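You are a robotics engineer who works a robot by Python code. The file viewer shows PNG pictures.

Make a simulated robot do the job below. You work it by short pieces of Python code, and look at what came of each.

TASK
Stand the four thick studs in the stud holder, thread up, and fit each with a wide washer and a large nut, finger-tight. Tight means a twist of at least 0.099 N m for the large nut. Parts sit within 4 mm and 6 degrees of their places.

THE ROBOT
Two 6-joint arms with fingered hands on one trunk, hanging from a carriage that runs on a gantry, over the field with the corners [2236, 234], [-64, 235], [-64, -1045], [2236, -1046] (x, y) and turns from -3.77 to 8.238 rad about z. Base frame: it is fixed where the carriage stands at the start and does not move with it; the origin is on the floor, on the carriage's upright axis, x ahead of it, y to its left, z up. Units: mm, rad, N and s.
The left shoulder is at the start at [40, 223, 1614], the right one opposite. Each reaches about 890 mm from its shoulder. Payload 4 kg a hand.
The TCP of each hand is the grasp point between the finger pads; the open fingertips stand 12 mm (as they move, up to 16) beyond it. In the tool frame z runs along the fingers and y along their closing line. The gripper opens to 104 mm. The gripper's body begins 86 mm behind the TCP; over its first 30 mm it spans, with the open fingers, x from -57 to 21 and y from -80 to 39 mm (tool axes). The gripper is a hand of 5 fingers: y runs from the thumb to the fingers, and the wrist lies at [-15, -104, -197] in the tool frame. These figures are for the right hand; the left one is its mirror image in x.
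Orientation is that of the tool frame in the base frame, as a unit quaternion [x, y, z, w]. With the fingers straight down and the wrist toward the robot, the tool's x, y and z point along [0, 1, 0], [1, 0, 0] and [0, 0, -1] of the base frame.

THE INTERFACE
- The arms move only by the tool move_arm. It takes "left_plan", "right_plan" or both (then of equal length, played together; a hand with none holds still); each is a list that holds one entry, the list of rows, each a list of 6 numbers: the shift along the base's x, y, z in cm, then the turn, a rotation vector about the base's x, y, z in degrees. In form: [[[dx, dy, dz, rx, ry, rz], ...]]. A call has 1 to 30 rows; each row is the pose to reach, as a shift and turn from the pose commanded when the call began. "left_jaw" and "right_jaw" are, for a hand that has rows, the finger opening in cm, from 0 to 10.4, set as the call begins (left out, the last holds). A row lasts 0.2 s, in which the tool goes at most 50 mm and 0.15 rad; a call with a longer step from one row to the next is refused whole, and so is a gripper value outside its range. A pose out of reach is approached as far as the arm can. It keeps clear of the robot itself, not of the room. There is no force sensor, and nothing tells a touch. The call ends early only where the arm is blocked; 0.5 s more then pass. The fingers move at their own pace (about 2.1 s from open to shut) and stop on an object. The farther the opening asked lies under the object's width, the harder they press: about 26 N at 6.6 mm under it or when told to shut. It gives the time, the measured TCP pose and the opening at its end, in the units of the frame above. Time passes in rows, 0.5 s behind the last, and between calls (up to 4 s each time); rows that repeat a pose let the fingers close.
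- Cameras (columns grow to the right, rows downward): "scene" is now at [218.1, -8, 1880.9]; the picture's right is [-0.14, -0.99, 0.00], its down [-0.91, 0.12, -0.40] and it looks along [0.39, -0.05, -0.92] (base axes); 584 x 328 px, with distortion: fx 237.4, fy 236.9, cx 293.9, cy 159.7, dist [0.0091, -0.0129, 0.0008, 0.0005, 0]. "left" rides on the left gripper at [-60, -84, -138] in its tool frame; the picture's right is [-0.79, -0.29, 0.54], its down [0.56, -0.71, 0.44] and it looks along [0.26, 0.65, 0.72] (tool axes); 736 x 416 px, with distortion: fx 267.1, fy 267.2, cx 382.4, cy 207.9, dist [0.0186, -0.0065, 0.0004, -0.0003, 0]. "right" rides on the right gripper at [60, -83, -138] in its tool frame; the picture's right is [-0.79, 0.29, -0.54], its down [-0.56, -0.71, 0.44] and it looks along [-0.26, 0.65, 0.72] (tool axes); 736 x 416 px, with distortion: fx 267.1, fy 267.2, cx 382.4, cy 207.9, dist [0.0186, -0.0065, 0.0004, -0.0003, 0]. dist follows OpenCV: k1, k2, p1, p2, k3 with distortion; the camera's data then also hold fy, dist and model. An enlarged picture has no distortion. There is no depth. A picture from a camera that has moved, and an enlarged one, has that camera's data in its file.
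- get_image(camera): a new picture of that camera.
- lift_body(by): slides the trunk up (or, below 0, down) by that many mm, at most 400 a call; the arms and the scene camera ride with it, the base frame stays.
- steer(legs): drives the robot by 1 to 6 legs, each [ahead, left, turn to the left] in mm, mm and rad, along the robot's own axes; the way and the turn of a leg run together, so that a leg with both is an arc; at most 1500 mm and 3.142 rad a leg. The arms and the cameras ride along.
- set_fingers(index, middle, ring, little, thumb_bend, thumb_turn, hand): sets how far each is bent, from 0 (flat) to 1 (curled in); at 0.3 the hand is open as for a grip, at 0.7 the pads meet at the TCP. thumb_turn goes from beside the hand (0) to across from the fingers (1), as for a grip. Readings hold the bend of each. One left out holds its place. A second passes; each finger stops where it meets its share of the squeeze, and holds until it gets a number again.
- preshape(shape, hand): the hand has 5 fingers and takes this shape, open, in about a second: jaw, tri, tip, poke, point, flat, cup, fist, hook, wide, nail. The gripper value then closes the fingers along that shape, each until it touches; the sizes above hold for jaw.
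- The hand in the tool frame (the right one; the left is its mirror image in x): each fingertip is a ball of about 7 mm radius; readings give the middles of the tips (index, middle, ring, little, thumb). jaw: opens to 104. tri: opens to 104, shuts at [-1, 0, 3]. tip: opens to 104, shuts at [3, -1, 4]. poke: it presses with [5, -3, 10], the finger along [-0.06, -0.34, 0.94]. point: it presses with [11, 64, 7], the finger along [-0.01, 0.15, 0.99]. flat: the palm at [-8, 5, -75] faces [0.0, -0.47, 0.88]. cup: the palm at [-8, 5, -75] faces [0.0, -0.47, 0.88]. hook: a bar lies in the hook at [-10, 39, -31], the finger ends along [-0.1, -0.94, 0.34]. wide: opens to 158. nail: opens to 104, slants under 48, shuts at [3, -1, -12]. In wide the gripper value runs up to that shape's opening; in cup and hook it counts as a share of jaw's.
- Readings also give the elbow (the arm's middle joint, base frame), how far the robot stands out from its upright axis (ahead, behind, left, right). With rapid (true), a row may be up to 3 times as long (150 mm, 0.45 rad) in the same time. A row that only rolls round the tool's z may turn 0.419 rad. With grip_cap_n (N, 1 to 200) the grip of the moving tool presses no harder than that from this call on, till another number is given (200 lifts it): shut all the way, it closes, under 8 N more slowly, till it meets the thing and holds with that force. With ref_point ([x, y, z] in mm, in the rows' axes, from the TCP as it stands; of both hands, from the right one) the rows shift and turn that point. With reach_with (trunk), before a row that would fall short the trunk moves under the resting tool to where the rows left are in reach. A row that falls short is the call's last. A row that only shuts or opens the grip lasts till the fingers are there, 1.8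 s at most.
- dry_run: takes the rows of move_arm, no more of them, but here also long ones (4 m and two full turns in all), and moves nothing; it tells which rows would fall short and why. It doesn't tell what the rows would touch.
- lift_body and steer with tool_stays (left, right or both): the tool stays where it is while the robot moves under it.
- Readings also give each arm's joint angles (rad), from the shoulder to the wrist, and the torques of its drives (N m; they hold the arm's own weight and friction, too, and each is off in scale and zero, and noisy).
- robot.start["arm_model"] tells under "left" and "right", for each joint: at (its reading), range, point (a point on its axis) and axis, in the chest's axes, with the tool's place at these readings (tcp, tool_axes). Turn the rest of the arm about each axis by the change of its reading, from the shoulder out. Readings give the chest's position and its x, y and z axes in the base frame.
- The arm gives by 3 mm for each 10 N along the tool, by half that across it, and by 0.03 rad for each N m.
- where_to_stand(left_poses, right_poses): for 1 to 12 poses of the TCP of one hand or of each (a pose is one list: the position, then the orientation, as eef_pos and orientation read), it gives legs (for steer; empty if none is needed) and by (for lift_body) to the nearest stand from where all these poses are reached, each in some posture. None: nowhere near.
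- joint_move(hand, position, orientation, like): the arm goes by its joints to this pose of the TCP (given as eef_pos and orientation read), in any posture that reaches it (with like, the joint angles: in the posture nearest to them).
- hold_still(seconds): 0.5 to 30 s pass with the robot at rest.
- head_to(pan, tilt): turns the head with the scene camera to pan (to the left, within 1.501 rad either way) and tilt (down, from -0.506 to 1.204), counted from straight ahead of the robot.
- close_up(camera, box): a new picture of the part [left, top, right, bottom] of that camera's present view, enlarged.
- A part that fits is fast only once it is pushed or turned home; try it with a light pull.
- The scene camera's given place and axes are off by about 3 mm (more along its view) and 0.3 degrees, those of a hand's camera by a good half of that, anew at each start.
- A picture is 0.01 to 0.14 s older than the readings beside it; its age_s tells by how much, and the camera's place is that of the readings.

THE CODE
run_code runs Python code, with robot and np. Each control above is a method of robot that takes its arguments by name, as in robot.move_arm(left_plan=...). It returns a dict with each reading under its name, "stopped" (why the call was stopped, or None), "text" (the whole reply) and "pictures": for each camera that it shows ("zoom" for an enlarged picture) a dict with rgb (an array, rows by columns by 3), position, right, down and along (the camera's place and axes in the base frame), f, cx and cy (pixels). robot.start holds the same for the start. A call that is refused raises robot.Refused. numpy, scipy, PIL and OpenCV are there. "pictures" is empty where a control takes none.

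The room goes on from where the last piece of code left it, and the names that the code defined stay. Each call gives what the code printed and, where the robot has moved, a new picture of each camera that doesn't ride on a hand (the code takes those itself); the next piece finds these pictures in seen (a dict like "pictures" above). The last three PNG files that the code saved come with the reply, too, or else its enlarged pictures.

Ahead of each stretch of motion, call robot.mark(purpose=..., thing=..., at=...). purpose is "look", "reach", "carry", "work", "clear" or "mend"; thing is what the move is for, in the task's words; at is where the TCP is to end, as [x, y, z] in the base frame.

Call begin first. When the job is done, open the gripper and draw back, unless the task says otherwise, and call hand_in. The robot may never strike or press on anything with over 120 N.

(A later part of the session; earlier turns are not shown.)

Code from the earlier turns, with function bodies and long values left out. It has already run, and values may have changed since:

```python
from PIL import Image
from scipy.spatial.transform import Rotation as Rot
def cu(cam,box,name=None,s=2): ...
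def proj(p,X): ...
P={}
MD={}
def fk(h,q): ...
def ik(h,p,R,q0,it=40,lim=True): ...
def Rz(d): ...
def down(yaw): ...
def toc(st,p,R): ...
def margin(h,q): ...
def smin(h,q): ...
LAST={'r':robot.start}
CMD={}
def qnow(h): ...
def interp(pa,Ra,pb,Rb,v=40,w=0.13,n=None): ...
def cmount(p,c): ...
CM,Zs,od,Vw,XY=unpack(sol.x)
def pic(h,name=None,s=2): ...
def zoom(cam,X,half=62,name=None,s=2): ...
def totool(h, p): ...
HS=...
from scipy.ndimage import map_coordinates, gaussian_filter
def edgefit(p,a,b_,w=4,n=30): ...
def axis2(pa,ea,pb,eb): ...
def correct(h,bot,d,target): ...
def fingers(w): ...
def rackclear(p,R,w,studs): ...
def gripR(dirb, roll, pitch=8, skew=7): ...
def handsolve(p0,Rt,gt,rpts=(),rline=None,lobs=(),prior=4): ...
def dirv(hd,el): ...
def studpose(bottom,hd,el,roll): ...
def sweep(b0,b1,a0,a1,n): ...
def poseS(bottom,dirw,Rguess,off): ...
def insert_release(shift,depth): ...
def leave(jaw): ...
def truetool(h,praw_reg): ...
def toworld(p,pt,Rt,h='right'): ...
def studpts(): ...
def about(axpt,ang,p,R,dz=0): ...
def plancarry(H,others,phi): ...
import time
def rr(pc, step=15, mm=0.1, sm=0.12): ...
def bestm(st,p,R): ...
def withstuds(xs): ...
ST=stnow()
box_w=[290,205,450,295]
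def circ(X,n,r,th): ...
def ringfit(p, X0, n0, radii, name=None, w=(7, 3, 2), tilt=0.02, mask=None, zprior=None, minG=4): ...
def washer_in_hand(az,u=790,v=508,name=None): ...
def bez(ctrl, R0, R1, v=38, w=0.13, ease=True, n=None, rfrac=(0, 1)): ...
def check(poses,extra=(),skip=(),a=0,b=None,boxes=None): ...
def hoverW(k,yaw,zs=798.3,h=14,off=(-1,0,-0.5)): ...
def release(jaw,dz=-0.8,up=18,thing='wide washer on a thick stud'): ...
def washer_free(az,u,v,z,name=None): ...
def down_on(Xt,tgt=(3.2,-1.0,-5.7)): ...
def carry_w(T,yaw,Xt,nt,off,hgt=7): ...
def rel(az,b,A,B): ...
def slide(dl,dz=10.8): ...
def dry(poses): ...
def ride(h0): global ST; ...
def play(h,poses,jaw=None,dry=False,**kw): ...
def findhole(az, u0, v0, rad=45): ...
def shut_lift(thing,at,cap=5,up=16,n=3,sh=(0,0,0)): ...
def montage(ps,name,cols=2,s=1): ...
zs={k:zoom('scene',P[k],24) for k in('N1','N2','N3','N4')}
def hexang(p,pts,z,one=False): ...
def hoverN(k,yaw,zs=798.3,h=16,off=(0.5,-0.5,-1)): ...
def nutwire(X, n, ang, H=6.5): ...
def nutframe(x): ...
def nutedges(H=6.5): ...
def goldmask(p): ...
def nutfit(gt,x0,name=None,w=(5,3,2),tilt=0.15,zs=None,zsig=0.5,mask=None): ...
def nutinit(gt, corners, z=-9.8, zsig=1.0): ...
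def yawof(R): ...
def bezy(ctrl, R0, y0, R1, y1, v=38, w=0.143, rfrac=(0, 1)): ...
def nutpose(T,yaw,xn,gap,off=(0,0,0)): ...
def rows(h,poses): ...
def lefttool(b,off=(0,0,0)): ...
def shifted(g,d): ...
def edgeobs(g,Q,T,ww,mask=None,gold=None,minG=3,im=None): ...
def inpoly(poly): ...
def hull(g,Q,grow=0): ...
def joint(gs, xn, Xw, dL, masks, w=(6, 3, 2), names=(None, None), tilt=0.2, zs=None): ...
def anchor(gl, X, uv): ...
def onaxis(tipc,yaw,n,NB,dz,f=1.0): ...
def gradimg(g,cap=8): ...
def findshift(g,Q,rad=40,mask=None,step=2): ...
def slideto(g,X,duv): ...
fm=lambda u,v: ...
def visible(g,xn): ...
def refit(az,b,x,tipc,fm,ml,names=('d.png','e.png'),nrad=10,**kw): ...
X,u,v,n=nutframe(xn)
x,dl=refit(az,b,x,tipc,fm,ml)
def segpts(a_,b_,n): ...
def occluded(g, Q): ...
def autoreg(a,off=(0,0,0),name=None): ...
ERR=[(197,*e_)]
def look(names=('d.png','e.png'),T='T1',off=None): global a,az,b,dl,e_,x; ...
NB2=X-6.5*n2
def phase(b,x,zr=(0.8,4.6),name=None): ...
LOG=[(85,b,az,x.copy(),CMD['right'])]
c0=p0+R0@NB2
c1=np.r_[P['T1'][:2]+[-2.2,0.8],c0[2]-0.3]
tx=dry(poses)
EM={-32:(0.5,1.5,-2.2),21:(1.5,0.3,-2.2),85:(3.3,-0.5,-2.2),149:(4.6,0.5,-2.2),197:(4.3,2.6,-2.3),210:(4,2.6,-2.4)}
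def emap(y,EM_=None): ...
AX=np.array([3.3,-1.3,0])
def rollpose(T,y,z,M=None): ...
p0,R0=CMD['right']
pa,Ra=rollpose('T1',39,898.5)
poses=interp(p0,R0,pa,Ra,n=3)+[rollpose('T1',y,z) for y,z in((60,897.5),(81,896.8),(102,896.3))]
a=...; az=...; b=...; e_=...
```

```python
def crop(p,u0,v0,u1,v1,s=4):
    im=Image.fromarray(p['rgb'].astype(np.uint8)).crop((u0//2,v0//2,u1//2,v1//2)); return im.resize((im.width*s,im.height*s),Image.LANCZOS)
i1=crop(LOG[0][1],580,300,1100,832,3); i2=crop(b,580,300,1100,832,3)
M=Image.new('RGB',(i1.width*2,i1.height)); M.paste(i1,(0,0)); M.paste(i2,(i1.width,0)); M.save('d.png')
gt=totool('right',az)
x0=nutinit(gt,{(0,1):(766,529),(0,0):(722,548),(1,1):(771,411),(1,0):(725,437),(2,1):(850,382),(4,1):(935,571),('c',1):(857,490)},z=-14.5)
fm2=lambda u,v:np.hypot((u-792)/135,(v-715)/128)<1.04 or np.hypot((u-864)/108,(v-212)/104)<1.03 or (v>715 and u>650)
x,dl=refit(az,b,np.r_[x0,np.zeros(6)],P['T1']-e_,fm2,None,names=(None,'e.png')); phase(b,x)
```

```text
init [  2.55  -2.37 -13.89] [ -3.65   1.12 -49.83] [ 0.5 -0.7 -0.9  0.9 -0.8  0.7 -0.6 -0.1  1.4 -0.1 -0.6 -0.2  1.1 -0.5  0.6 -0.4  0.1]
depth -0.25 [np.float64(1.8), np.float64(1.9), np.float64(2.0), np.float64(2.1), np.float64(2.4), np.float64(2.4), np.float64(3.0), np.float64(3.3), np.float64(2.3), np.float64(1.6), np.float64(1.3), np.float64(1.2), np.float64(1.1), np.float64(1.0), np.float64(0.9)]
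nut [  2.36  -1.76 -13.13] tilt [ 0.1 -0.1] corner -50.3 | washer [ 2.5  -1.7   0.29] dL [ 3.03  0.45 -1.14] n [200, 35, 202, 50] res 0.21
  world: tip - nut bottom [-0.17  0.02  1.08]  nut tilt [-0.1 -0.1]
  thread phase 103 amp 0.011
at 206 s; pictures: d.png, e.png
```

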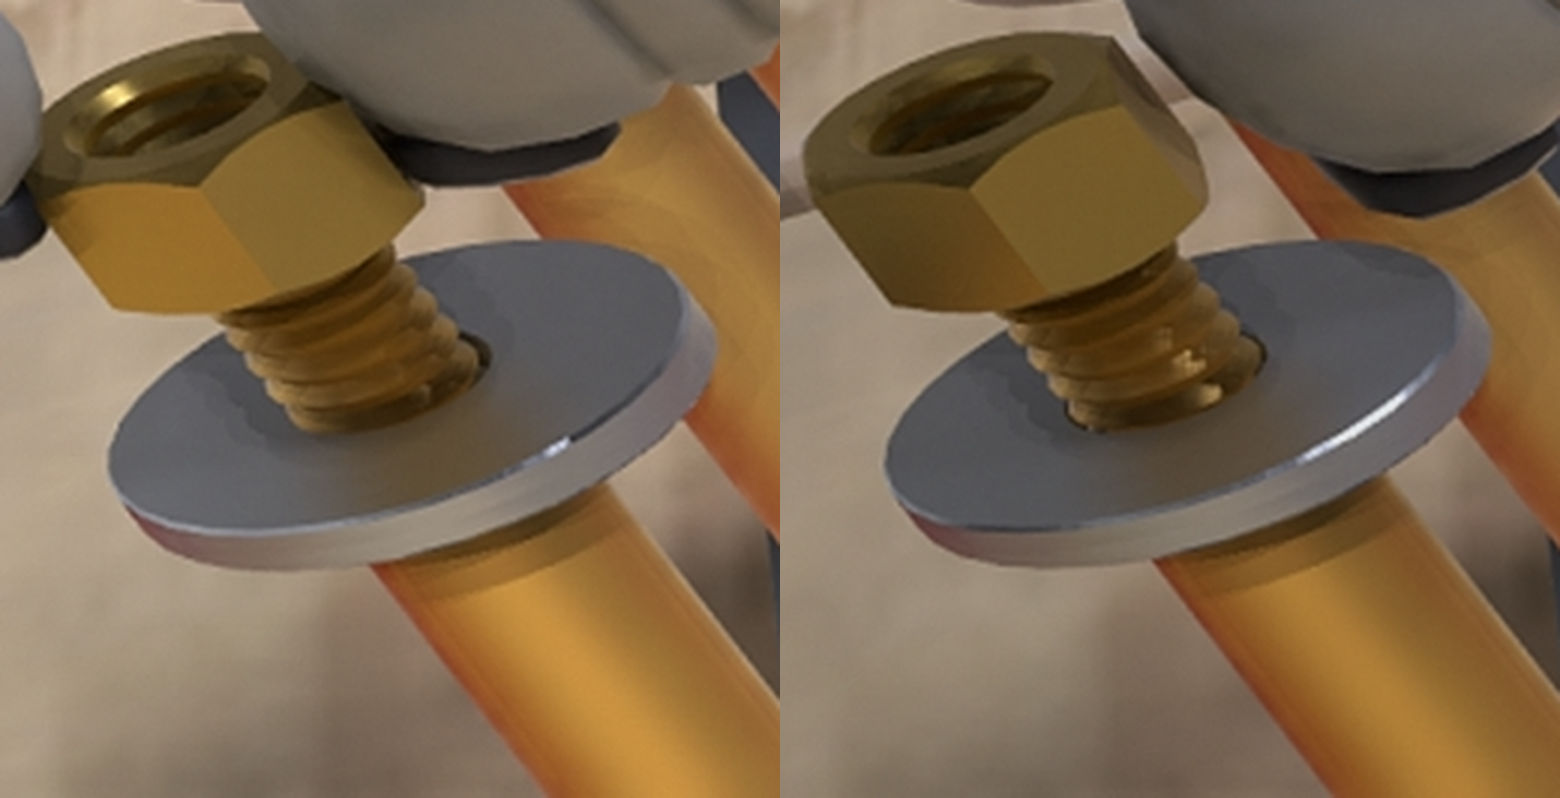

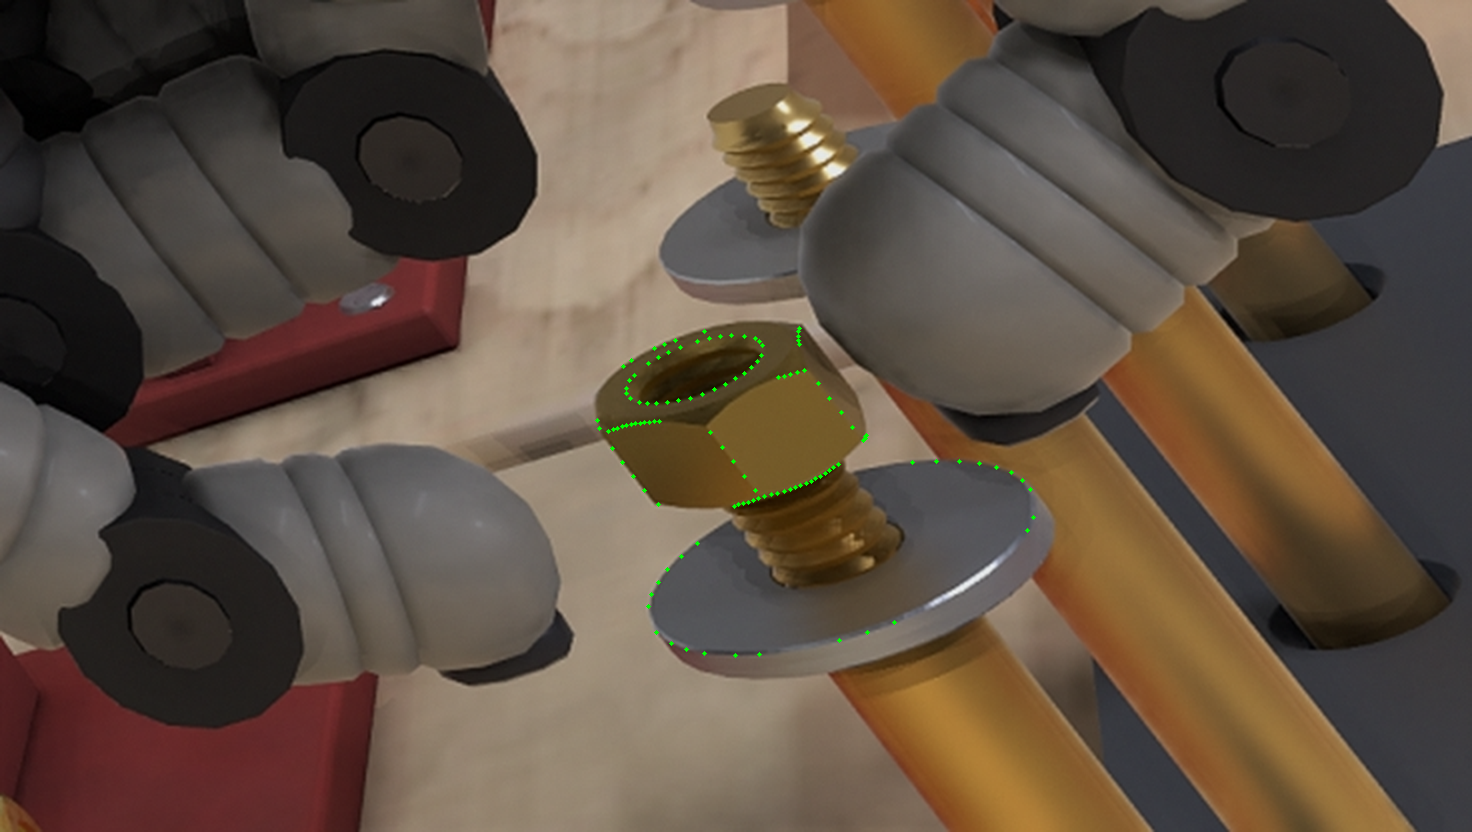

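```python
print(MD['left']['rng'])
MD['left']['rng'][1,0]=-0.27
def holdR(phi,al,rho=0):
    # left hand, handshake: fingers along heading phi, pitched down by al, index on top
    z=dirv(phi,-al); x_=dirv(phi,-al-90); return np.array([x_,np.cross(z,x_),z]).T@Rz(rho)
def leftbest(pc,al,rhos=(0,),phis=range(-110,30,10)):
    out=[]
    for rho in rhos:
      sd=np.array([0.3,0.0,0.9,1.5,-1.0,-1.5])
      for phi in phis:
        for s0 in (sd,np.array([0.3,0.0,0.9,0,1.0,0]),np.array([0.3,0.0,0.9,-1.5,1.0,1.5]),np.array([0.3,0.0,0.9,0,-1.0,0])):
            q,ok=ik('left',np.array(pc,float),holdR(phi,al,rho),s0,it=20)
            if ok and margin('left',q)>0.08 and smin('left',q)>0.06: out.append((round(min(margin('left',q),2*smin('left',q)),2),phi,rho,q)); break
    return out
t0=time.time()
for cz in (-440,-500,-560):
  for cx in (300,380,460):
    for cy in (-200,-130,-60,0):
        x_=rr((cx,cy,cz),step=10,mm=0.08,sm=0.1)
        L={al:[o[1] for o in leftbest((cx,cy,cz-35),al,phis=range(-100,1,20))] for al in (15,30,45)}
        print(cx,cy,cz,'R',x_[:3],'L',L)
print(time.time()-t0)
```

```text
[[-1.15  2.97]
 [-0.4   2.57]
 [ 0.03  2.51]
 [-2.86  2.86]
 [-2.01  2.01]
 [-3.    3.  ]]
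300 -200 -440 R (40, 50, 90) L {15: [], 30: [], 45: []}
300 -130 -440 R (0, 0, 0) L {15: [], 30: [], 45: []}
300 -60 -440 R (0, 0, 0) L {15: [-100], 30: [], 45: []}
300 0 -440 R (0, 0, 0) L {15: [-100, -80], 30: [-100, -80], 45: [-100]}
380 -200 -440 R (50, 30, 80) L {15: [], 30: [], 45: []}
380 -130 -440 R (0, 0, 0) L {15: [], 30: [], 45: []}
380 -60 -440 R (0, 0, 0) L {15: [-100], 30: [-100], 45: []}
380 0 -440 R (0, 0, 0) L {15: [-100, -80], 30: [-100, -80], 45: []}
460 -200 -440 R (60, 20, 80) L {15: [], 30: [], 45: []}
460 -130 -440 R (20, 60, 80) L {15: [], 30: [], 45: []}
460 -60 -440 R (0, 0, 0) L {15: [-100], 30: [-100], 45: []}
460 0 -440 R (0, 0, 0) L {15: [-100, -80], 30: [-100], 45: []}
300 -200 -500 R (70, 30, 100) L {15: [], 30: [], 45: []}
300 -130 -500 R (0, 0, 0) L {15: [], 30: [], 45: []}
300 -60 -500 R (0, 0, 0) L {15: [-100], 30: [], 45: []}
300 0 -500 R (0, 0, 0) L {15: [-100, -80], 30: [-100, -80], 45: [-100]}
380 -200 -500 R (80, 20, 100) L {15: [], 30: [], 45: []}
380 -130 -500 R (0, 0, 0) L {15: [], 30: [], 45: []}
380 -60 -500 R (0, 0, 0) L {15: [-100], 30: [-100], 45: []}
380 0 -500 R (0, 0, 0) L {15: [-100, -80], 30: [-100, -80], 45: [-100]}
460 -200 -500 R (90, 10, 100) L {15: [], 30: [], 45: []}
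460 -130 -500 R (40, 60, 100) L {15: [], 30: [], 45: []}
460 -60 -500 R (0, 0, 0) L {15: [-100], 30: [-100], 45: [-100]}
460 0 -500 R (0, 0, 0) L {15: [-100, -80], 30: [-100, -80], 45: [-100]}
300 -200 -560 R (90, 20, 110) L {15: [], 30: [], 45: []}
300 -130 -560 R (0, 0, 0) L {15: [], 30: [], 45: []}
300 -60 -560 R (0, 0, 0) L {15: [-100], 30: [-100], 45: []}
300 0 -560 R (0, 0, 0) L {15: [-100, -80, -60], 30: [-100, -80], 45: [-100]}
380 -200 -560 R (100, 10, 110) L {15: [], 30: [], 45: []}
380 -130 -560 R (50, 60, 110) L {15: [], 30: [], 45: []}
380 -60 -560 R (0, 0, 0) L {15: [-100], 30: [-100], 45: []}
380 0 -560 R (0, 0, 0) L {15: [-100, -80, -60], 30: [-100, -80], 45: [-100, -80]}
460 -200 -560 R (120, 10, 130) L {15: [], 30: [], 45: []}
460 -130 -560 R (90, 50, 140) L {15: [], 30: [], 45: []}
460 -60 -560 R (0, 0, 0) L {15: [-100, -80], 30: [-100], 45: [-100]}
460 0 -560 R (0, 0, 0) L {15: [-100, -80, -60], 30: [-100, -80], 45: [-100, -80]}
28.24711537361145
at 206 s; pictures: none, as the robot has not moved
```

```python
import time,inspect
def brot(ax,a):
    K=np.array([[0,-ax[2],ax[1]],[ax[2],0,-ax[0]],[-ax[1],ax[0],0]])
    return np.eye(3)+np.sin(a)[:,None,None]*K+(1-np.cos(a))[:,None,None]*(K@K)
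def bfk(h,Q):
    m=MD[h]; N=len(Q); R=np.tile(np.eye(3),(N,1,1)); t=np.zeros((N,3)); pts=np.zeros((N,6,3)); axs=np.zeros((N,6,3))
    for i in range(6):
        ax=m['ax'][i]/np.linalg.norm(m['ax'][i])
        pts[:,i]=R@m['pt'][i]+t; axs[:,i]=R@ax
        Ri=brot(ax,Q[:,i]-m['at'][i]); t=t+np.einsum('nij,nj->ni',R,m['pt'][i]-Ri@m['pt'][i]); R=R@Ri
    return R@m['tcp']+t,R@m['R'],pts,axs
RNG=np.array([[-1.15,2.96],[-0.40,2.56],[0.035,2.51],[-2.86,2.86],[-2.0,2.0],[-3.0,3.0]])
def bik(h,Pp,RR_,Q0,it=25,lim=True):
    Q=Q0.copy(); act=np.arange(len(Q)); ok=np.zeros(len(Q),bool); sm=np.zeros(len(Q))
    for k in range(it):
        pp,R,pts,axs=bfk(h,Q[act])
        e=np.c_[(Pp[act]-pp)/300,Rot.from_matrix(RR_[act]@R.transpose(0,2,1)).as_rotvec()]
        J=np.concatenate([np.cross(axs,pp[:,None]-pts)/300,axs],2).transpose(0,2,1)
        d=np.linalg.norm(e,axis=1)<5e-4
        if d.any():
            ok[act[d]]=True; sm[act[d]]=np.linalg.svd(J[d],compute_uv=False)[:,-1]
        act=act[~d]; J=J[~d]; e=e[~d]
        if not len(act): break
        dq=np.einsum('nji,nj->ni',J,np.linalg.solve(J@J.transpose(0,2,1)+1e-4*np.eye(6),e[...,None])[...,0])
        n=np.abs(dq).max(1,keepdims=True); dq*=np.minimum(1,0.5/np.maximum(n,1e-9))
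        Q[act]+=dq
        if lim: Q[act]=np.clip(Q[act],RNG[:,0],RNG[:,1])
    return Q,ok,sm
def bmarg(Q,q2min=-0.2):
    r=RNG.copy(); r[1,0]=q2min-0.08
    return np.minimum(Q-r[:,0],r[:,1]-Q).min(1)
t0=time.time()
G=np.array([(cx,cy,cz) for cx in range(300,701,50) for cy in range(-180,41,20) for cz in range(-700,-349,50)],float)
print(len(G))
def rollscan(G,h='right',q2min=-0.2,step=10,smn=0.1,Rf=None):
    Rf=Rf or down
    best=np.zeros((len(G),4)); bq=np.zeros((len(G),6))
    seeds=[(90,[0.3,0.1,1.3,1.0,-1.3,-1.0]),(60,[0.5,0.0,0.8,1.5,-0.8,-1.0]),(0,[0.3,0.1,1.3,0,-0.5,0]),(0,[0.65,-0.1,0.42,2.8,0.44,-2.8]),(60,[0.65,-0.1,0.6,-2.0,0.8,2.0]),(90,[0.65,-0.1,0.6,-1.5,1.2,1.5]),(130,[0.5,0.1,1.0,1.5,-1.5,-1.0]),(0,[0.65,-0.1,0.42,-2.8,0.44,2.8])]
    for y0,sd in seeds:
        N=len(G); Q0,ok,sm=bik(h,G,np.tile(Rf(y0),(N,1,1)),np.tile(np.array(sd,float),(N,1)))
        ok&=(bmarg(Q0,q2min)>0.08)&(sm>smn); res=[]
        for sg in(1,-1):
            idx=np.where(ok)[0]; Q=Q0[idx]; yy=np.full(N,float(y0)); y=y0
            while len(idx) and abs(y-y0)<300:
                y+=sg*step; Qn,o,s=bik(h,G[idx],np.tile(Rf(y),(len(idx),1,1)),Q,it=8)
                o&=(bmarg(Qn,q2min)>0.08)&(s>smn)&(np.abs(Qn-Q).max(1)<0.6); idx=idx[o]; Q=Qn[o]; yy[idx]=y
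            res.append(yy)
        rg=np.where(ok,res[0]-res[1],0); u=rg>best[:,0]
        best[u]=np.c_[rg,res[1],res[0],np.full(N,seeds.index((y0,sd)))][u]; bq[u]=Q0[u]
    return best,bq
B20,BQ20=rollscan(G,q2min=-0.2); print(time.time()-t0)
B32,BQ32=rollscan(G,q2min=-0.32)
for nm,B in(('q2>-0.2',B20),('q2>-0.32',B32)):
  print(nm)
  for cy in range(-180,41,20):
    m=np.where(G[:,1]==cy)[0]; o=m[np.argsort(-B[m,0])[:4]]
    print(cy,[(int(G[i,0]),int(G[i,2]),*B[i].astype(int).tolist()) for i in o])
```

```text
864
3.695269823074341
q2>-0.2
-180 [(300, -700, 160, 10, 170, 0), (350, -700, 160, 10, 170, 0), (350, -650, 160, 10, 170, 0), (400, -650, 160, 10, 170, 0)]
-160 [(400, -650, 150, 20, 170, 0), (300, -700, 140, 20, 160, 0), (450, -600, 140, 20, 160, 0), (350, -700, 140, 20, 160, 0)]
-140 [(350, -700, 130, 30, 160, 0), (400, -650, 130, 30, 160, 0), (300, -600, 120, 20, 140, 4), (300, -700, 120, 30, 150, 0)]
-120 [(300, -700, 120, 20, 140, 4), (300, -650, 120, 20, 140, 4), (350, -650, 120, 20, 140, 4), (350, -700, 120, 20, 140, 4)]
-100 [(300, -700, 120, 20, 140, 4), (350, -700, 120, 20, 140, 4), (300, -600, 110, 30, 140, 4), (300, -650, 110, 30, 140, 4)]
-80 [(350, -700, 120, 20, 140, 4), (300, -700, 110, 20, 130, 4), (350, -600, 110, 30, 140, 4), (400, -650, 110, 30, 140, 4)]
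-60 [(350, -700, 110, 30, 140, 4), (300, -700, 100, 30, 130, 4), (350, -650, 100, 30, 130, 4), (300, -650, 100, 30, 130, 4)]
-40 [(300, -700, 100, 30, 130, 4), (300, -650, 100, 30, 130, 4), (350, -700, 100, 30, 130, 4), (300, -600, 90, 40, 130, 4)]
-20 [(300, -700, 100, 30, 130, 4), (350, -700, 100, 30, 130, 4), (350, -650, 90, 40, 130, 4), (400, -650, 90, 40, 130, 4)]
0 [(350, -700, 80, 40, 120, 4), (400, -650, 80, 50, 130, 4), (350, -650, 70, 50, 120, 4), (300, -700, 70, 50, 120, 4)]
20 [(350, -700, 60, 60, 120, 4), (400, -650, 60, 60, 120, 4), (450, -600, 60, 60, 120, 4), (500, -500, 60, 70, 130, 5)]
40 [(350, -700, 30, 80, 110, 5), (500, -550, 30, 80, 110, 5), (400, -650, 20, 90, 110, 5), (450, -600, 20, 90, 110, 5)]
q2>-0.32
-180 [(350, -700, 230, -60, 170, 0), (300, -700, 220, -50, 170, 0), (400, -700, 220, -110, 110, 0), (400, -650, 210, -40, 170, 0)]
-160 [(300, -700, 210, -40, 170, 0), (350, -700, 200, -40, 160, 0), (400, -650, 190, -20, 170, 0), (350, -650, 170, 0, 170, 0)]
-140 [(300, -700, 190, -20, 170, 0), (350, -700, 190, -30, 160, 0), (350, -650, 160, 10, 170, 0), (400, -650, 160, 0, 160, 0)]
-120 [(300, -700, 170, 10, 180, 0), (350, -700, 160, -10, 150, 0), (350, -650, 160, 20, 180, 0), (300, -650, 140, 30, 170, 0)]
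-100 [(300, -700, 140, 30, 170, 0), (350, -650, 140, 30, 170, 0), (350, -700, 130, 20, 150, 0), (400, -600, 130, 40, 170, 0)]
-80 [(300, -700, 120, 40, 160, 0), (350, -700, 120, 20, 140, 4), (350, -600, 110, 30, 140, 4), (400, -650, 110, 40, 150, 0)]
-60 [(350, -700, 110, 30, 140, 4), (300, -700, 100, 50, 150, 0), (350, -650, 100, 30, 130, 4), (300, -650, 100, 30, 130, 4)]
-40 [(300, -700, 100, 30, 130, 4), (300, -650, 100, 30, 130, 4), (350, -700, 100, 30, 130, 4), (300, -600, 90, 40, 130, 4)]
-20 [(300, -700, 100, 30, 130, 4), (350, -700, 100, 30, 130, 4), (350, -650, 90, 40, 130, 4), (400, -650, 90, 40, 130, 4)]
0 [(300, -700, 90, 30, 120, 4), (300, -650, 80, 40, 120, 4), (350, -650, 80, 40, 120, 4), (350, -700, 80, 40, 120, 4)]
20 [(300, -700, 80, 40, 120, 4), (350, -700, 80, 40, 120, 4), (350, -650, 70, 50, 120, 4), (400, -650, 70, 50, 120, 4)]
40 [(300, -700, 80, 40, 120, 4), (350, -700, 70, 40, 110, 4), (350, -650, 70, 50, 120, 4), (400, -650, 70, 50, 120, 4)]
at 206 s; pictures: none, as the robot has not moved
```

```python
print(HS)
GL=np.array([(cx,cy,cz) for cx in range(300,601,50) for cy in range(-120,21,20) for cz in range(-700,-449,50)],float)
ors=[(phi,al,rho) for phi in range(-130,-9,15) for al in(0,10,20,30,40) for rho in(0,180)]
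sds=[[0.3,0.0,0.9,1.5,-1.0,-1.5],[0.3,0.0,0.9,0,1.0,0],[0.3,0.0,0.9,-1.5,1.0,1.5],[0.3,0.0,0.9,0,-1.0,0],[0.3,0.0,0.9,1.5,-1.0,1.5],[0.3,0.0,0.9,-1.5,1.0,-1.5],[0.3,0,0.9,2.5,1,-2.5],[0.3,0,0.9,-2.5,1,2.5]]
t0=time.time()
RS=np.array([holdR(*o) for o in ors]); Pp=np.repeat(GL+[0,0,-35],len(ors),0); Rr=np.tile(RS,(len(GL),1,1))
SC=np.full(len(Pp),-1.0); SQ=np.zeros((len(Pp),6))
for sd in sds:
    Q,ok,sm=bik('left',Pp,Rr,np.tile(np.array(sd,float),(len(Pp),1)),it=20)
    sc=np.where(ok,np.minimum(bmarg(Q,-0.2),2*sm),-1); u=sc>SC; SC[u]=sc[u]; SQ[u]=Q[u]
SC=SC.reshape(len(GL),-1); SQ=SQ.reshape(len(GL),len(ors),6); print(time.time()-t0)
idx={tuple(g):i for i,g in enumerate(G)}
for cy in range(-120,21,20):
    m=np.where(GL[:,1]==cy)[0]; L=[]
    for i in m:
        n=(SC[i]>0.08).sum()
        if n: L.append((B20[idx[tuple(GL[i])],0],n,i))
    L.sort(reverse=True); print('cy',cy)
    for rg,n,i in L[:5]:
        o=np.argsort(-SC[i])[:6]; print('  ',GL[i],B20[idx[tuple(GL[i])]],n,[(ors[j],round(SC[i,j],2)) for j in o if SC[i,j]>0.08])
```

```text
0.] [110.  30. 140.   4.] 8 [((-55, 20, 180), np.float64(0.12)), ((-55, 30, 180), np.float64(0.11)), ((-130, 40, 0), np.float64(0.11)), ((-115, 30, 0), np.float64(0.11)), ((-115, 40, 0), np.float64(0.09)), ((-55, 40, 180), np.float64(0.09))]
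   [ 400. -100. -600.] [110.  30. 140.   4.] 5 [((-55, 30, 180), np.float64(0.11)), ((-55, 40, 180), np.float64(0.09)), ((-100, 20, 0), np.float64(0.09)), ((-115, 40, 0), np.float64(0.09)), ((-40, 10, 180), np.float64(0.08))]
   [ 300. -100. -650.] [110.  30. 140.   4.] 5 [((-55, 30, 180), np.float64(0.11)), ((-85, 20, 0), np.float64(0.1)), ((-70, 40, 180), np.float64(0.1)), ((-130, 40, 0), np.float64(0.1)), ((-55, 40, 180), np.float64(0.09))]
cy -80
   [ 350.  -80. -600.] [110.  30. 140.   4.] 18 [((-70, 30, 180), np.float64(0.15)), ((-55, 20, 180), np.float64(0.15)), ((-55, 30, 180), np.float64(0.14)), ((-85, 10, 0), np.float64(0.13)), ((-130, 40, 0), np.float64(0.13)), ((-115, 30, 0), np.float64(0.13))]
   [ 400.  -80. -650.] [110.  30. 140.   4.] 2 [((-40, 40, 180), np.float64(0.1)), ((-85, 30, 0), np.float64(0.08))]
   [ 300.  -80. -700.] [110.  20. 130.   4.] 1 [((-40, 40, 180), np.float64(0.09))]
   [ 300.  -80. -600.] [100.  30. 130.   4.] 26 [((-70, 20, 180), np.float64(0.17)), ((-55, 10, 180), np.float64(0.15)), ((-100, 10, 0), np.float64(0.15)), ((-130, 30, 0), np.float64(0.15)), ((-55, 20, 180), np.float64(0.14)), ((-70, 30, 180), np.float64(0.14))]
   [ 500.  -80. -500.] [100.  40. 140.   4.] 19 [((-55, 20, 180), np.float64(0.16)), ((-115, 30, 0), np.float64(0.15)), ((-130, 40, 0), np.float64(0.15)), ((-55, 30, 180), np.float64(0.14)), ((-85, 0, 0), np.float64(0.13)), ((-115, 40, 0), np.float64(0.13))]
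cy -60
   [ 350.  -60. -700.] [110.  30. 140.   4.] 1 [((-85, 40, 0), np.float64(0.1))]
   [ 450.  -60. -550.] [100.  40. 140.   4.] 22 [((-55, 20, 180), np.float64(0.19)), ((-55, 30, 180), np.float64(0.17)), ((-130, 40, 0), np.float64(0.17)), ((-115, 30, 0), np.float64(0.17)), ((-40, 0, 180), np.float64(0.17)), ((-70, 40, 180), np.float64(0.16))]
   [ 300.  -60. -650.] [100.  30. 130.   4.] 19 [((-55, 30, 180), np.float64(0.17)), ((-130, 40, 0), np.float64(0.16)), ((-70, 40, 180), np.float64(0.16)), ((-85, 20, 0), np.float64(0.16)), ((-115, 30, 0), np.float64(0.15)), ((-55, 40, 180), np.float64(0.15))]
   [ 450.  -60. -600.] [100.  40. 140.   4.] 11 [((-40, 30, 180), np.float64(0.14)), ((-115, 40, 0), np.float64(0.14)), ((-40, 40, 180), np.float64(0.14)), ((-85, 20, 0), np.float64(0.14)), ((-25, 10, 180), np.float64(0.12)), ((-100, 30, 0), np.float64(0.12))]
   [ 350.  -60. -650.] [100.  30. 130.   4.] 10 [((-55, 40, 180), np.float64(0.16)), ((-115, 40, 0), np.float64(0.14)), ((-40, 30, 180), np.float64(0.14)), ((-40, 40, 180), np.float64(0.13)), ((-100, 30, 0), np.float64(0.12)), ((-40, 20, 180), np.float64(0.12))]
cy -40
   [ 300.  -40. -650.] [100.  30. 130.   4.] 24 [((-55, 30, 180), np.float64(0.2)), ((-130, 40, 0), np.float64(0.19)), ((-70, 40, 180), np.float64(0.19)), ((-85, 20, 0), np.float64(0.19)), ((-115, 30, 0), np.float64(0.18)), ((-55, 40, 180), np.float64(0.18))]
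   [ 300.  -40. -700.] [100.  30. 130.   4.] 8 [((-40, 40, 180), np.float64(0.16)), ((-40, 30, 180), np.float64(0.13)), ((-100, 40, 0), np.float64(0.12)), ((-25, 30, 180), np.float64(0.1)), ((-70, 40, 0), np.float64(0.1)), ((-85, 40, 0), np.float64(0.1))]
   [ 350.  -40. -700.] [100.  30. 130.   4.] 5 [((-25, 30, 180), np.float64(0.12)), ((-85, 40, 0), np.float64(0.12)), ((-70, 40, 0), np.float64(0.11)), ((-25, 40, 180), np.float64(0.1)), ((-10, 30, 180), np.float64(0.09))]
   [ 300.  -40. -600.] [ 90.  40. 130.   4.] 40 [((-70, 20, 180), np.float64(0.23)), ((-55, 10, 180), np.float64(0.22)), ((-100, 10, 0), np.float64(0.21)), ((-130, 30, 0), np.float64(0.21)), ((-55, 20, 180), np.float64(0.21)), ((-70, 30, 180), np.float64(0.21))]
   [ 350.  -40. -600.] [ 90.  40. 130.   4.] 33 [((-70, 30, 180), np.float64(0.21)), ((-55, 20, 180), np.float64(0.21)), ((-55, 30, 180), np.float64(0.2)), ((-130, 40, 0), np.float64(0.2)), ((-85, 10, 0), np.float64(0.2)), ((-115, 30, 0), np.float64(0.2))]
cy -20
   [ 300.  -20. -700.] [100.  30. 130.   4.] 9 [((-40, 40, 180), np.float64(0.19)), ((-40, 30, 180), np.float64(0.16)), ((-100, 40, 0), np.float64(0.16)), ((-115, 40, 0), np.float64(0.15)), ((-25, 30, 180), np.float64(0.14)), ((-25, 40, 180), np.float64(0.13))]
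   [ 350.  -20. -700.] [100.  30. 130.   4.] 6 [((-25, 30, 180), np.float64(0.15)), ((-85, 40, 0), np.float64(0.14)), ((-25, 40, 180), np.float64(0.14)), ((-70, 40, 0), np.float64(0.12)), ((-10, 30, 180), np.float64(0.11)), ((-100, 40, 0), np.float64(0.1))]
   [ 350.  -20. -650.] [ 90.  40. 130.   4.] 20 [((-55, 40, 180), np.float64(0.22)), ((-115, 40, 0), np.float64(0.2)), ((-40, 30, 180), np.float64(0.2)), ((-55, 30, 180), np.float64(0.2)), ((-40, 40, 180), np.float64(0.19)), ((-100, 30, 0), np.float64(0.19))]
   [ 400.  -20. -650.] [ 90.  40. 130.   4.] 13 [((-40, 40, 180), np.float64(0.2)), ((-40, 30, 180), np.float64(0.19)), ((-85, 30, 0), np.float64(0.17)), ((-25, 20, 180), np.float64(0.16)), ((-115, 40, 0), np.float64(0.16)), ((-100, 40, 0), np.float64(0.16))]
   [ 400.  -20. -550.] [ 80.  50. 130.   4.] 41 [((-70, 20, 180), np.float64(0.26)), ((-55, 10, 180), np.float64(0.25)), ((-130, 30, 0), np.float64(0.25)), ((-55, 20, 180), np.float64(0.25)), ((-70, 30, 180), np.float64(0.24)), ((-115, 20, 0), np.float64(0.24))]
cy 0
   [ 400.    0. -650.] [ 80.  50. 130.   4.] 15 [((-40, 40, 180), np.float64(0.23)), ((-40, 30, 180), np.float64(0.21)), ((-85, 30, 0), np.float64(0.2)), ((-25, 20, 180), np.float64(0.2)), ((-115, 40, 0), np.float64(0.19)), ((-100, 40, 0), np.float64(0.19))]
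   [ 350.    0. -700.] [ 80.  40. 120.   4.] 7 [((-25, 30, 180), np.float64(0.18)), ((-85, 40, 0), np.float64(0.17)), ((-25, 40, 180), np.float64(0.17)), ((-10, 30, 180), np.float64(0.14)), ((-100, 40, 0), np.float64(0.14)), ((-70, 40, 0), np.float64(0.13))]
   [ 450.    0. -500.] [ 70.  60. 130.   4.] 43 [((-70, 20, 180), np.float64(0.29)), ((-100, 0, 0), np.float64(0.29)), ((-55, 10, 180), np.float64(0.28)), ((-55, 20, 180), np.float64(0.28)), ((-130, 30, 0), np.float64(0.28)), ((-115, 20, 0), np.float64(0.28))]
   [ 500.    0. -450.] [ 70.  60. 130.   4.] 41 [((-70, 20, 180), np.float64(0.29)), ((-55, 10, 180), np.float64(0.28)), ((-130, 30, 0), np.float64(0.28)), ((-55, 20, 180), np.float64(0.28)), ((-115, 20, 0), np.float64(0.28)), ((-115, 30, 0), np.float64(0.28))]
   [ 500.    0. -500.] [ 70.  60. 130.   4.] 37 [((-55, 20, 180), np.float64(0.28)), ((-115, 30, 0), np.float64(0.27)), ((-55, 30, 180), np.float64(0.27)), ((-130, 40, 0), np.float64(0.27)), ((-115, 40, 0), np.float64(0.27)), ((-100, 10, 0), np.float64(0.27))]
cy 20
   [ 500.   20. -500.] [ 60.  70. 130.   5.] 39 [((-55, 20, 180), np.float64(0.31)), ((-55, 30, 180), np.float64(0.31)), ((-115, 30, 0), np.float64(0.31)), ((-130, 40, 0), np.float64(0.3)), ((-100, 10, 0), np.float64(0.3)), ((-115, 40, 0), np.float64(0.3))]
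   [ 450.   20. -600.] [ 60.  60. 120.   4.] 22 [((-40, 30, 180), np.float64(0.27)), ((-40, 40, 180), np.float64(0.27)), ((-85, 20, 0), np.float64(0.26)), ((-25, 10, 180), np.float64(0.25)), ((-100, 30, 0), np.float64(0.25)), ((-100, 40, 0), np.float64(0.24))]
   [ 400.   20. -650.] [ 60.  60. 120.   4.] 15 [((-40, 40, 180), np.float64(0.26)), ((-85, 30, 0), np.float64(0.23)), ((-25, 20, 180), np.float64(0.23)), ((-100, 40, 0), np.float64(0.22)), ((-40, 30, 180), np.float64(0.22)), ((-115, 40, 0), np.float64(0.22))]
   [ 350.   20. -700.] [ 60.  60. 120.   4.] 7 [((-85, 40, 0), np.float64(0.2)), ((-25, 30, 180), np.float64(0.2)), ((-25, 40, 180), np.float64(0.2)), ((-10, 30, 180), np.float64(0.17)), ((-100, 40, 0), np.float64(0.15)), ((-70, 40, 0), np.float64(0.14))]
   [ 450.   20. -550.] [ 50.  70. 120.   5.] 40 [((-55, 20, 180), np.float64(0.31)), ((-55, 30, 180), np.float64(0.3)), ((-115, 30, 0), np.float64(0.3)), ((-130, 40, 0), np.float64(0.3)), ((-115, 40, 0), np.float64(0.29)), ((-55, 40, 180), np.float64(0.29))]
at 206 s; pictures: none, as the robot has not moved
```

```python
def fromc(pc,Rc,st=None):
    st=st or ST; M=Rz(st[3]); return np.array(st[:3])+M@np.array(pc,float),M@Rc
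print(qnow('right'),qnow('left')); print(toc(ST,*CMD['right'])[0],toc(ST,*CMD['left']))
def dryh(h,poses): return robot.dry_run(**{h+'_plan':[rows(h,poses)]})
ps=[fromc((380,-200,-600),down(60)),fromc((380,-200,-600),down(95))]+[fromc((380,cy,-600),down(95)) for cy in range(-180,-39,10)]
r=dryh('right',ps); print(r['text']); print({k:v for k,v in r.items() if k!='text'})
q=qnow('right')
for i,(p,R) in enumerate(ps):
    Q,o,s=bik('right',toc(ST,p,R)[0][None],toc(ST,p,R)[1][None],q[None],lim=False); q=Q[0]; print(i+1,toc(ST,p,R)[0].round(),q,s)
```

```text
[-0.66  0.3   1.99  0.3  -0.67 -0.1 ] [-0.49 -0.17  2.03  1.65 -1.31 -1.66]
[ 259.59 -322.04 -584.4 ] (array([ 276.43,  -43.65, -401.8 ]), array([[ 0.94,  0.15,  0.31],
       [ 0.35, -0.4 , -0.85],
       [ 0.  ,  0.91, -0.42]]))
right hand would fall short: row 13, 14, 15, 16, 17 (row 13: the arm would meet the robot's body; short by 7.0 mm and 0.0 rad; another posture of the arm reaches the last pose; with reach_with the robot looks for a place from which the rows are in reach)
right fingertips at the last pose, as now bent (base frame): [[223.0, 160.0, 893.0], [242.0, 180.0, 929.0], [243.0, 196.0, 937.0], [244.0, 212.0, 943.0], [258.0, 170.0, 895.0]]
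{'stopped': None, 'right hand would fall short': "row 13, 14, 15, 16, 17 (row 13: the arm would meet the robot's body; short by 7.0 mm and 0.0 rad; another posture of the arm reaches the last pose; with reach_with the robot looks for a place from which the rows are in reach)", 'right fingertips at the last pose, as now bent (base frame)': [[223.0, 160.0, 893.0], [242.0, 180.0, 929.0], [243.0, 196.0, 937.0], [244.0, 212.0, 943.0], [258.0, 170.0, 895.0]], 'pictures': {}}
1 [ 380. -200. -600.] [-0.12  0.07  1.71  0.64 -1.28 -1.12] [0.44]
2 [ 380. -200. -600.] [ 0.07  0.08  1.52  0.72 -1.64 -1.63] [0.45]
3 [ 380. -180. -600.] [ 0.07  0.02  1.52  0.67 -1.64 -1.63] [0.46]
4 [ 380. -170. -600.] [ 0.07 -0.    1.52  0.64 -1.64 -1.63] [0.46]
5 [ 380. -160. -600.] [ 0.07 -0.03  1.52  0.62 -1.64 -1.63] [0.46]
6 [ 380. -150. -600.] [ 0.07 -0.05  1.52  0.59 -1.64 -1.63] [0.46]
7 [ 380. -140. -600.] [ 0.07 -0.08  1.52  0.57 -1.64 -1.63] [0.46]
8 [ 380. -130. -600.] [ 0.07 -0.1   1.52  0.54 -1.63 -1.63] [0.46]
9 [ 380. -120. -600.] [ 0.07 -0.13  1.51  0.52 -1.63 -1.63] [0.46]
10 [ 380. -110. -600.] [ 0.07 -0.15  1.51  0.49 -1.62 -1.63] [0.46]
11 [ 380. -100. -600.] [ 0.07 -0.18  1.5   0.47 -1.62 -1.63] [0.46]
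12 [ 380.  -90. -600.] [ 0.07 -0.2   1.49  0.44 -1.61 -1.63] [0.46]
13 [ 380.  -80. -600.] [ 0.07 -0.23  1.48  0.42 -1.6  -1.63] [0.46]
14 [ 380.  -70. -600.] [ 0.08 -0.25  1.47  0.39 -1.59 -1.63] [0.46]
15 [ 380.  -60. -600.] [ 0.08 -0.27  1.46  0.37 -1.59 -1.63] [0.46]
16 [ 380.  -50. -600.] [ 0.08 -0.3   1.45  0.35 -1.58 -1.63] [0.45]
17 [ 380.  -40. -600.] [ 0.08 -0.32  1.44  0.33 -1.56 -1.63] [0.45]
at 206 s; pictures: scene
```

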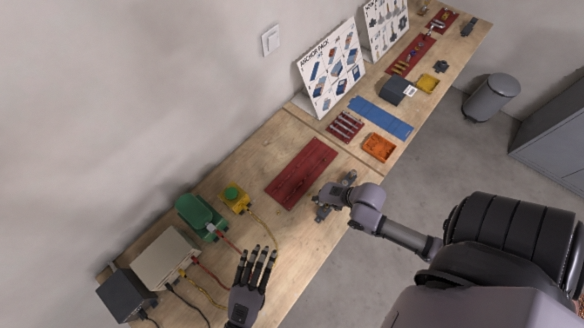

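```python
import re
def firstshort(r,h):
    k=h+' hand would fall short'
    if k not in r: return None,''
    t=r[k]; return int(re.findall(r'row (\d+)',t)[0]),t[t.find('('):][:90]
for q1,q3 in((-0.2,1.8),(0.1,1.4),(0.3,1.1),(0.5,0.9),(0.7,0.7),(0.5,1.4),(0.9,0.6)):
    qs=[np.array([q1,0.2,q3,0.6,-1.3,-1.2])]+[np.array([q1,q2,q3,0.6,-1.3,-1.2]) for q2 in np.arange(-0.1,-0.401,-0.02)]
    ps=[fromc(*fk('right',q)[:2]) for q in qs]
    n,t=firstshort(dryh('right',ps),'right'); print(q1,q3,None if n is None else qs[n-1][1].round(2),t)
```

```text
-0.2 1.8 -0.22 (row 8: the arm would meet the robot's body; short by 7.0 mm and 0.017 rad; another postur
0.1 1.4 -0.22 (row 8: the arm would meet the robot's body; short by 9.0 mm and 0.017 rad; another postur
0.3 1.1 -0.22 (row 8: the arm would meet the robot's body; short by 12.0 mm and 0.017 rad; the last pose
0.5 0.9 -0.28 (row 11: the arm would meet the robot's body; short by 4.0 mm and 0.0 rad; another posture
0.7 0.7 -0.36 (row 15: the arm would meet the robot's body; short by 14.0 mm and 0.017 rad; another post
0.5 1.4 -0.3 (row 12: the arm would meet the robot's body; short by 16.0 mm and 0.017 rad; another post
0.9 0.6 None
at 206 s; pictures: scene
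```

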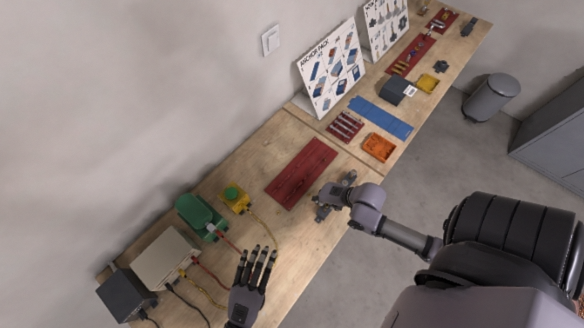

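```python
def q2lim(q1): return np.interp(q1,[0.33,0.5,0.7,0.87],[-0.205,-0.265,-0.34,-0.40])
def bmarg(Q,q2min=None):
    m=np.minimum(Q-RNG[:,0],RNG[:,1]-Q); m[:,1]=np.minimum(Q[:,1]-q2lim(Q[:,0])+0.06,RNG[1,1]-Q[:,1]); return m.min(1)
t0=time.time()
G=np.array([(cx,cy,cz) for cx in range(300,721,30) for cy in range(-200,-39,20) for cz in range(-700,-279,30)],float)
B,BQ=rollscan(G,step=5)
keep=B[:,0]>=115; GL=G[keep]; BL=B[keep]; print(len(G),len(GL),time.time()-t0)
ors=[(phi,al,0) for phi in range(-120,-49,10) for al in(0,10,20,30,40)]
sds=[[0.3,0.0,0.9,1.5,-1.0,-1.5],[0.3,0.0,0.9,-1.5,1.0,1.5]]
RS=np.array([holdR(*o) for o in ors]); Pp=np.repeat(GL+[0,0,-35],len(ors),0); Rr=np.tile(RS,(len(GL),1,1))
SC=np.full(len(Pp),-1.0); SQ=np.zeros((len(Pp),6))
for sd in sds:
    Q,ok,sm=bik('left',Pp,Rr,np.tile(np.array(sd,float),(len(Pp),1)),it=20)
    sc=np.where(ok,np.minimum(bmarg(Q),2*sm),-1); u=sc>SC; SC[u]=sc[u]; SQ[u]=Q[u]
SC=SC.reshape(len(GL),-1); SQ=SQ.reshape(len(GL),len(ors),6); print(time.time()-t0)
for post in('normal','flip'):
  print(post); L=[]
  for i in range(len(GL)):
    if (BL[i,3] in(4,5,3,7))!=(post=='flip'): continue
    n=(SC[i]>0.08).sum()
    if n: L.append((BL[i,0],n,i))
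  L.sort(reverse=True)
  for rg,n,i in L[:22]:
    o=np.argsort(-SC[i])[:5]; print('  ',GL[i],BL[i],n,[(ors[j][:2],float(round(SC[i,j],2))) for j in o if SC[i,j]>0.08])
```

```text
2025 245 7.467740058898926
10.486260175704956
normal
   [ 660. -180. -280.] [ 195. -100.   95.    0.] 3 [((-100, 20), 0.14), ((-110, 40), 0.14), ((-100, 10), 0.1)]
   [ 660. -200. -280.] [ 195. -100.   95.    0.] 2 [((-100, 20), 0.13), ((-110, 40), 0.08)]
   [ 660. -180. -310.] [190. -95.  95.   0.] 3 [((-100, 30), 0.15), ((-100, 20), 0.11), ((-90, 0), 0.08)]
   [ 660. -200. -310.] [ 190. -100.   90.    0.] 1 [((-100, 30), 0.13)]
   [ 660. -200. -340.] [185. -95.  90.   0.] 1 [((-100, 40), 0.12)]
   [ 690. -180. -280.] [165. -85.  80.   1.] 2 [((-90, 20), 0.12), ((-90, 10), 0.1)]
   [ 690. -200. -280.] [165. -85.  80.   1.] 1 [((-90, 20), 0.1)]
   [ 690. -140. -280.] [160. -80.  80.   1.] 6 [((-100, 20), 0.15), ((-90, 10), 0.15), ((-90, 0), 0.15), ((-100, 30), 0.14), ((-110, 40), 0.12)]
   [ 690. -160. -280.] [160. -80.  80.   1.] 5 [((-100, 30), 0.16), ((-90, 20), 0.13), ((-90, 10), 0.13), ((-100, 20), 0.13), ((-90, 0), 0.13)]
   [ 690. -200. -310.] [160. -85.  75.   1.] 1 [((-90, 30), 0.1)]
   [ 690. -140. -310.] [155. -75.  80.   1.] 4 [((-90, 20), 0.16), ((-90, 10), 0.12), ((-100, 30), 0.12), ((-100, 40), 0.1)]
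   [ 690. -160. -310.] [155. -80.  75.   1.] 4 [((-90, 20), 0.14), ((-90, 10), 0.12), ((-100, 40), 0.12), ((-100, 30), 0.1)]
   [ 690. -180. -310.] [155. -80.  75.   1.] 2 [((-90, 30), 0.1), ((-90, 20), 0.08)]
   [ 690. -160. -340.] [150. -75.  75.   1.] 2 [((-90, 30), 0.13), ((-90, 20), 0.1)]
   [ 690. -140. -370.] [140. -70.  70.   1.] 4 [((-90, 40), 0.13), ((-80, 30), 0.1), ((-80, 20), 0.08), ((-90, 30), 0.08)]
   [ 690. -160. -370.] [140. -70.  70.   1.] 1 [((-90, 30), 0.08)]
   [ 720. -160. -280.] [130. -65.  65.   1.] 4 [((-80, 20), 0.11), ((-90, 30), 0.11), ((-90, 20), 0.1), ((-80, 10), 0.09)]
   [ 720. -180. -280.] [130. -70.  60.   1.] 1 [((-80, 20), 0.08)]
   [ 720. -120. -280.] [125. -60.  65.   1.] 6 [((-90, 10), 0.15), ((-90, 20), 0.15), ((-80, 0), 0.14), ((-80, 10), 0.13), ((-100, 40), 0.12)]
   [ 720. -140. -280.] [125. -60.  65.   1.] 4 [((-80, 0), 0.13), ((-90, 20), 0.12), ((-80, 10), 0.11), ((-80, 20), 0.09)]
   [ 630. -200. -340.] [125. -20. 105.   0.] 3 [((-110, 40), 0.14), ((-100, 20), 0.09), ((-100, 10), 0.08)]
   [ 720. -140. -310.] [120. -60.  60.   1.] 3 [((-80, 20), 0.13), ((-80, 10), 0.1), ((-90, 30), 0.09)]
flip
   [ 540. -140. -460.] [120.  25. 145.   4.] 4 [((-120, 40), 0.14), ((-120, 30), 0.11), ((-110, 30), 0.1), ((-110, 20), 0.08)]
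   [ 540. -160. -460.] [120.  25. 145.   4.] 3 [((-120, 40), 0.13), ((-110, 30), 0.08), ((-110, 20), 0.08)]
   [ 510. -120. -490.] [115.  30. 145.   4.] 4 [((-120, 40), 0.12), ((-110, 30), 0.09), ((-100, 10), 0.08), ((-120, 30), 0.08)]
   [ 300. -100. -610.] [115.  25. 140.   4.] 4 [((-100, 10), 0.11), ((-90, 10), 0.1), ((-120, 30), 0.09), ((-80, 10), 0.08)]
   [ 480. -120. -520.] [115.  30. 145.   4.] 2 [((-100, 10), 0.1), ((-120, 40), 0.09)]
   [ 300. -100. -640.] [115.  25. 140.   4.] 2 [((-100, 20), 0.09), ((-120, 30), 0.09)]
   [ 510. -140. -490.] [115.  25. 140.   4.] 1 [((-120, 40), 0.1)]
   [ 510. -160. -490.] [115.  25. 140.   4.] 1 [((-120, 40), 0.09)]
   [ 480. -120. -550.] [115.  30. 145.   4.] 1 [((-120, 40), 0.09)]
   [ 450. -120. -550.] [115.  30. 145.   4.] 1 [((-110, 20), 0.08)]
   [ 360.  -80. -670.] [115.  25. 140.   4.] 1 [((-80, 30), 0.09)]
   [ 330. -100. -640.] [115.  25. 140.   4.] 1 [((-90, 20), 0.09)]
at 206 s; pictures: none, as the robot has not moved
```

```python
print(LAST['r']['text'])
print([k for k in robot.start.keys()])
zs=[l['chest position'][2] for l in LOG if 'chest position' in l]; print(min(zs),max(zs))
from scipy.spatial.transform import Rotation as Rot
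for z in(700,500,300,100):
    r=robot.where_to_stand(right_poses=[[500,-500,z]+Rot.from_matrix(down(90)).as_quat().tolist()]); print(z,r['text'])
G=np.array([(cx,cy,cz) for cx in range(560,721,20) for cy in range(-260,-99,20) for cz in range(-400,-39,40)],float)
B,BQ=rollscan(G,step=5)
keep=B[:,0]>=180; GL=G[keep]; BL=B[keep]; print(len(G),len(GL))
ors=[(phi,al,0) for phi in range(-130,-69,5) for al in(0,10,15,20,25,30,40)]
RS=np.array([holdR(*o) for o in ors]); Pp=np.repeat(GL+[0,0,-35],len(ors),0); Rr=np.tile(RS,(len(GL),1,1))
SC=np.full(len(Pp),-1.0); SQ=np.zeros((len(Pp),6))
for sd in sds:
    Q,ok,sm=bik('left',Pp,Rr,np.tile(np.array(sd,float),(len(Pp),1)),it=20)
    sc=np.where(ok,np.minimum(bmarg(Q),2*sm),-1); u=sc>SC; SC[u]=sc[u]; SQ[u]=Q[u]
SC=SC.reshape(len(GL),-1); SQ=SQ.reshape(len(GL),len(ors),6)
for cz in range(-400,-39,40):
  L=[]
  for i in np.where(GL[:,2]==cz)[0]:
    n=(SC[i]>0.1).sum()
    if n>=2: L.append((BL[i,0],n,i))
  L.sort(reverse=True)
  for rg,n,i in L[:4]:
    o=np.argsort(-SC[i])[:4]; print('  ',GL[i],BL[i],n,[(ors[j][:2],float(round(SC[i,j],2))) for j in o if SC[i,j]>0.08])
```

```text
t: 206.2
left_eef_pos: [243.2, 64.9, 1076.9]
left_orientation: [0.475, 0.698, 0.443, 0.302]
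left_gripper_width: 103.9
left_shape: jaw
left_bend: [0.3, 0.3, 0.3, 0.3, 0.3, 0.98]
left_fingertips: [[-11.7, 57.4, 2.8], [10.0, 59.3, 4.0], [31.0, 59.0, -0.2], [54.7, 54.6, -18.2], [0.0, -58.5, 2.3]]
left_joint angles: [-0.49, -0.166, 0.0, 2.032, 1.649, -1.306, -1.663]
left_joint torques: [0.7, -3.15, 0.07, 6.63, 1.27, -0.12, 0.05]
left_elbow: [43.4, -311.7, 1169.4]
right_eef_pos: [523.9, 55.8, 896.8]
right_orientation: [-0.104, 0.995, 0.001, 0.0]
right_gripper_width: 21.4
right_shape: nail
right_bend: [0.72, 0.93, 0.95, 0.96, 0.5, 1.0]
right_fingertips: [[6.3, 16.9, -11.0], [-10.2, -4.1, -46.6], [-26.6, -7.1, -54.7], [-42.3, -10.0, -62.5], [0.9, -18.7, -13.1]]
right_joint angles: [-0.656, 0.298, 0.0, 1.986, 0.304, -0.668, -0.096]
right_joint torques: [-1.72, 2.99, -0.03, 6.8, -0.8, 0.67, 0.07]
right_elbow: [534.4, -343.1, 1204.4]
right joints allow a turn about the tool's z of: [2.793, -2.094]
trunk travel left (down, up): [-656.0, 144.0]
robot x, y, heading: [204.6, -214.1, 1.592]
stands out: [339.0, 206.0, 287.0, 398.0]
chest position: [206.1, -212.4, 1482.9]
chest axes: [[-0.024, 0.9997, 0.0], [-0.9997, -0.024, -0.0001], [-0.0001, 0.0, 1.0]]
head pan, tilt: [-0.901, 1.1]
['stopped', 'text', 't', 'left_eef_pos', 'left_orientation', 'left_gripper_width', 'left_shape', 'left_bend', 'left_fingertips', 'left_joint angles', 'left_joint torques', 'left_elbow', 'right_eef_pos', 'right_orientation', 'right_gripper_width', 'right_shape', 'right_bend', 'right_fingertips', 'right_joint angles', 'right_joint torques', 'right_elbow', 'trunk travel left (down, up)', 'robot x, y, heading', 'stands out', 'chest position', 'chest axes', 'head pan, tilt', 'pictures', 'arm_model']
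Traceback (most recent call last):
  File "code189", line 3, in <module>
    zs=[l['chest position'][2] for l in LOG if 'chest position' in l]; print(min(zs),max(zs))
                                               ^^^^^^^^^^^^^^^^^^^^^
ValueError: The truth value of an array with more than one element is ambiguous. Use a.any() or a.all()
at 206 s; pictures: none, as the robot has not moved
```

```python
G=np.array([(cx,cy,cz) for cx in range(540,721,20) for cy in range(-280,-99,20) for cz in range(-400,41,40)],float)
B,BQ=rollscan(G,step=5)
keep=B[:,0]>=180; GL=G[keep]; BL=B[keep]; print(len(G),len(GL))
ors=[(phi,al,0) for phi in range(-130,-69,5) for al in(0,10,15,20,25,30,40)]
RS=np.array([holdR(*o) for o in ors]); Pp=np.repeat(GL+[0,0,-35],len(ors),0); Rr=np.tile(RS,(len(GL),1,1))
SC=np.full(len(Pp),-1.0); SQ=np.zeros((len(Pp),6))
for sd in sds+[[1.0,-0.2,0.9,1.5,-1.5,-1.5]]:
    Q,ok,sm=bik('left',Pp,Rr,np.tile(np.array(sd,float),(len(Pp),1)),it=20)
    sc=np.where(ok,np.minimum(bmarg(Q),2*sm),-1); u=sc>SC; SC[u]=sc[u]; SQ[u]=Q[u]
SC=SC.reshape(len(GL),-1); SQ=SQ.reshape(len(GL),len(ors),6)
for cz in range(-400,41,40):
  L=[]
  for i in np.where(GL[:,2]==cz)[0]:
    n=(SC[i]>0.1).sum()
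    if n>=2: L.append((BL[i,0],n,i))
  L.sort(reverse=True)
  for rg,n,i in L[:5]:
    o=np.argsort(-SC[i])[:4]; print('  ',GL[i],BL[i],n,[(ors[j][:2],float(round(SC[i,j],2))) for j in o if SC[i,j]>0.08],SQ[i,o[0]])
```

```text
1200 53
   [ 660. -180. -280.] [ 195. -100.   95.    0.] 7 [((-105, 25), 0.18), ((-100, 15), 0.15), ((-105, 30), 0.15), ((-100, 20), 0.14)] [ 0.92 -0.28  0.3  -1.92  0.8   2.74]
   [ 660. -200. -280.] [ 195. -100.   95.    0.] 4 [((-105, 30), 0.14), ((-100, 20), 0.13), ((-100, 25), 0.12), ((-100, 15), 0.11)] [ 0.95 -0.32  0.28 -2.04  0.75  2.79]
   [ 680. -200. -240.] [180. -95.  85.   1.] 3 [((-100, 20), 0.14), ((-95, 15), 0.11), ((-95, 10), 0.11), ((-95, 0), 0.09)] [ 0.96 -0.32  0.28 -1.84  0.71  2.78]
   [ 680. -160. -200.] [180. -90.  90.   0.] 11 [((-105, 0), 0.18), ((-105, 10), 0.18), ((-100, 0), 0.17), ((-110, 15), 0.16)] [ 0.95 -0.28  0.64  1.39 -0.97  0.04]
   [ 680. -200. -200.] [180. -95.  85.   1.] 2 [((-105, 20), 0.15), ((-100, 10), 0.13), ((-100, 0), 0.1), ((-105, 10), 0.09)] [ 1.06 -0.31  0.23 -1.87  0.81  2.83]
at 206 s; pictures: none, as the robot has not moved
```

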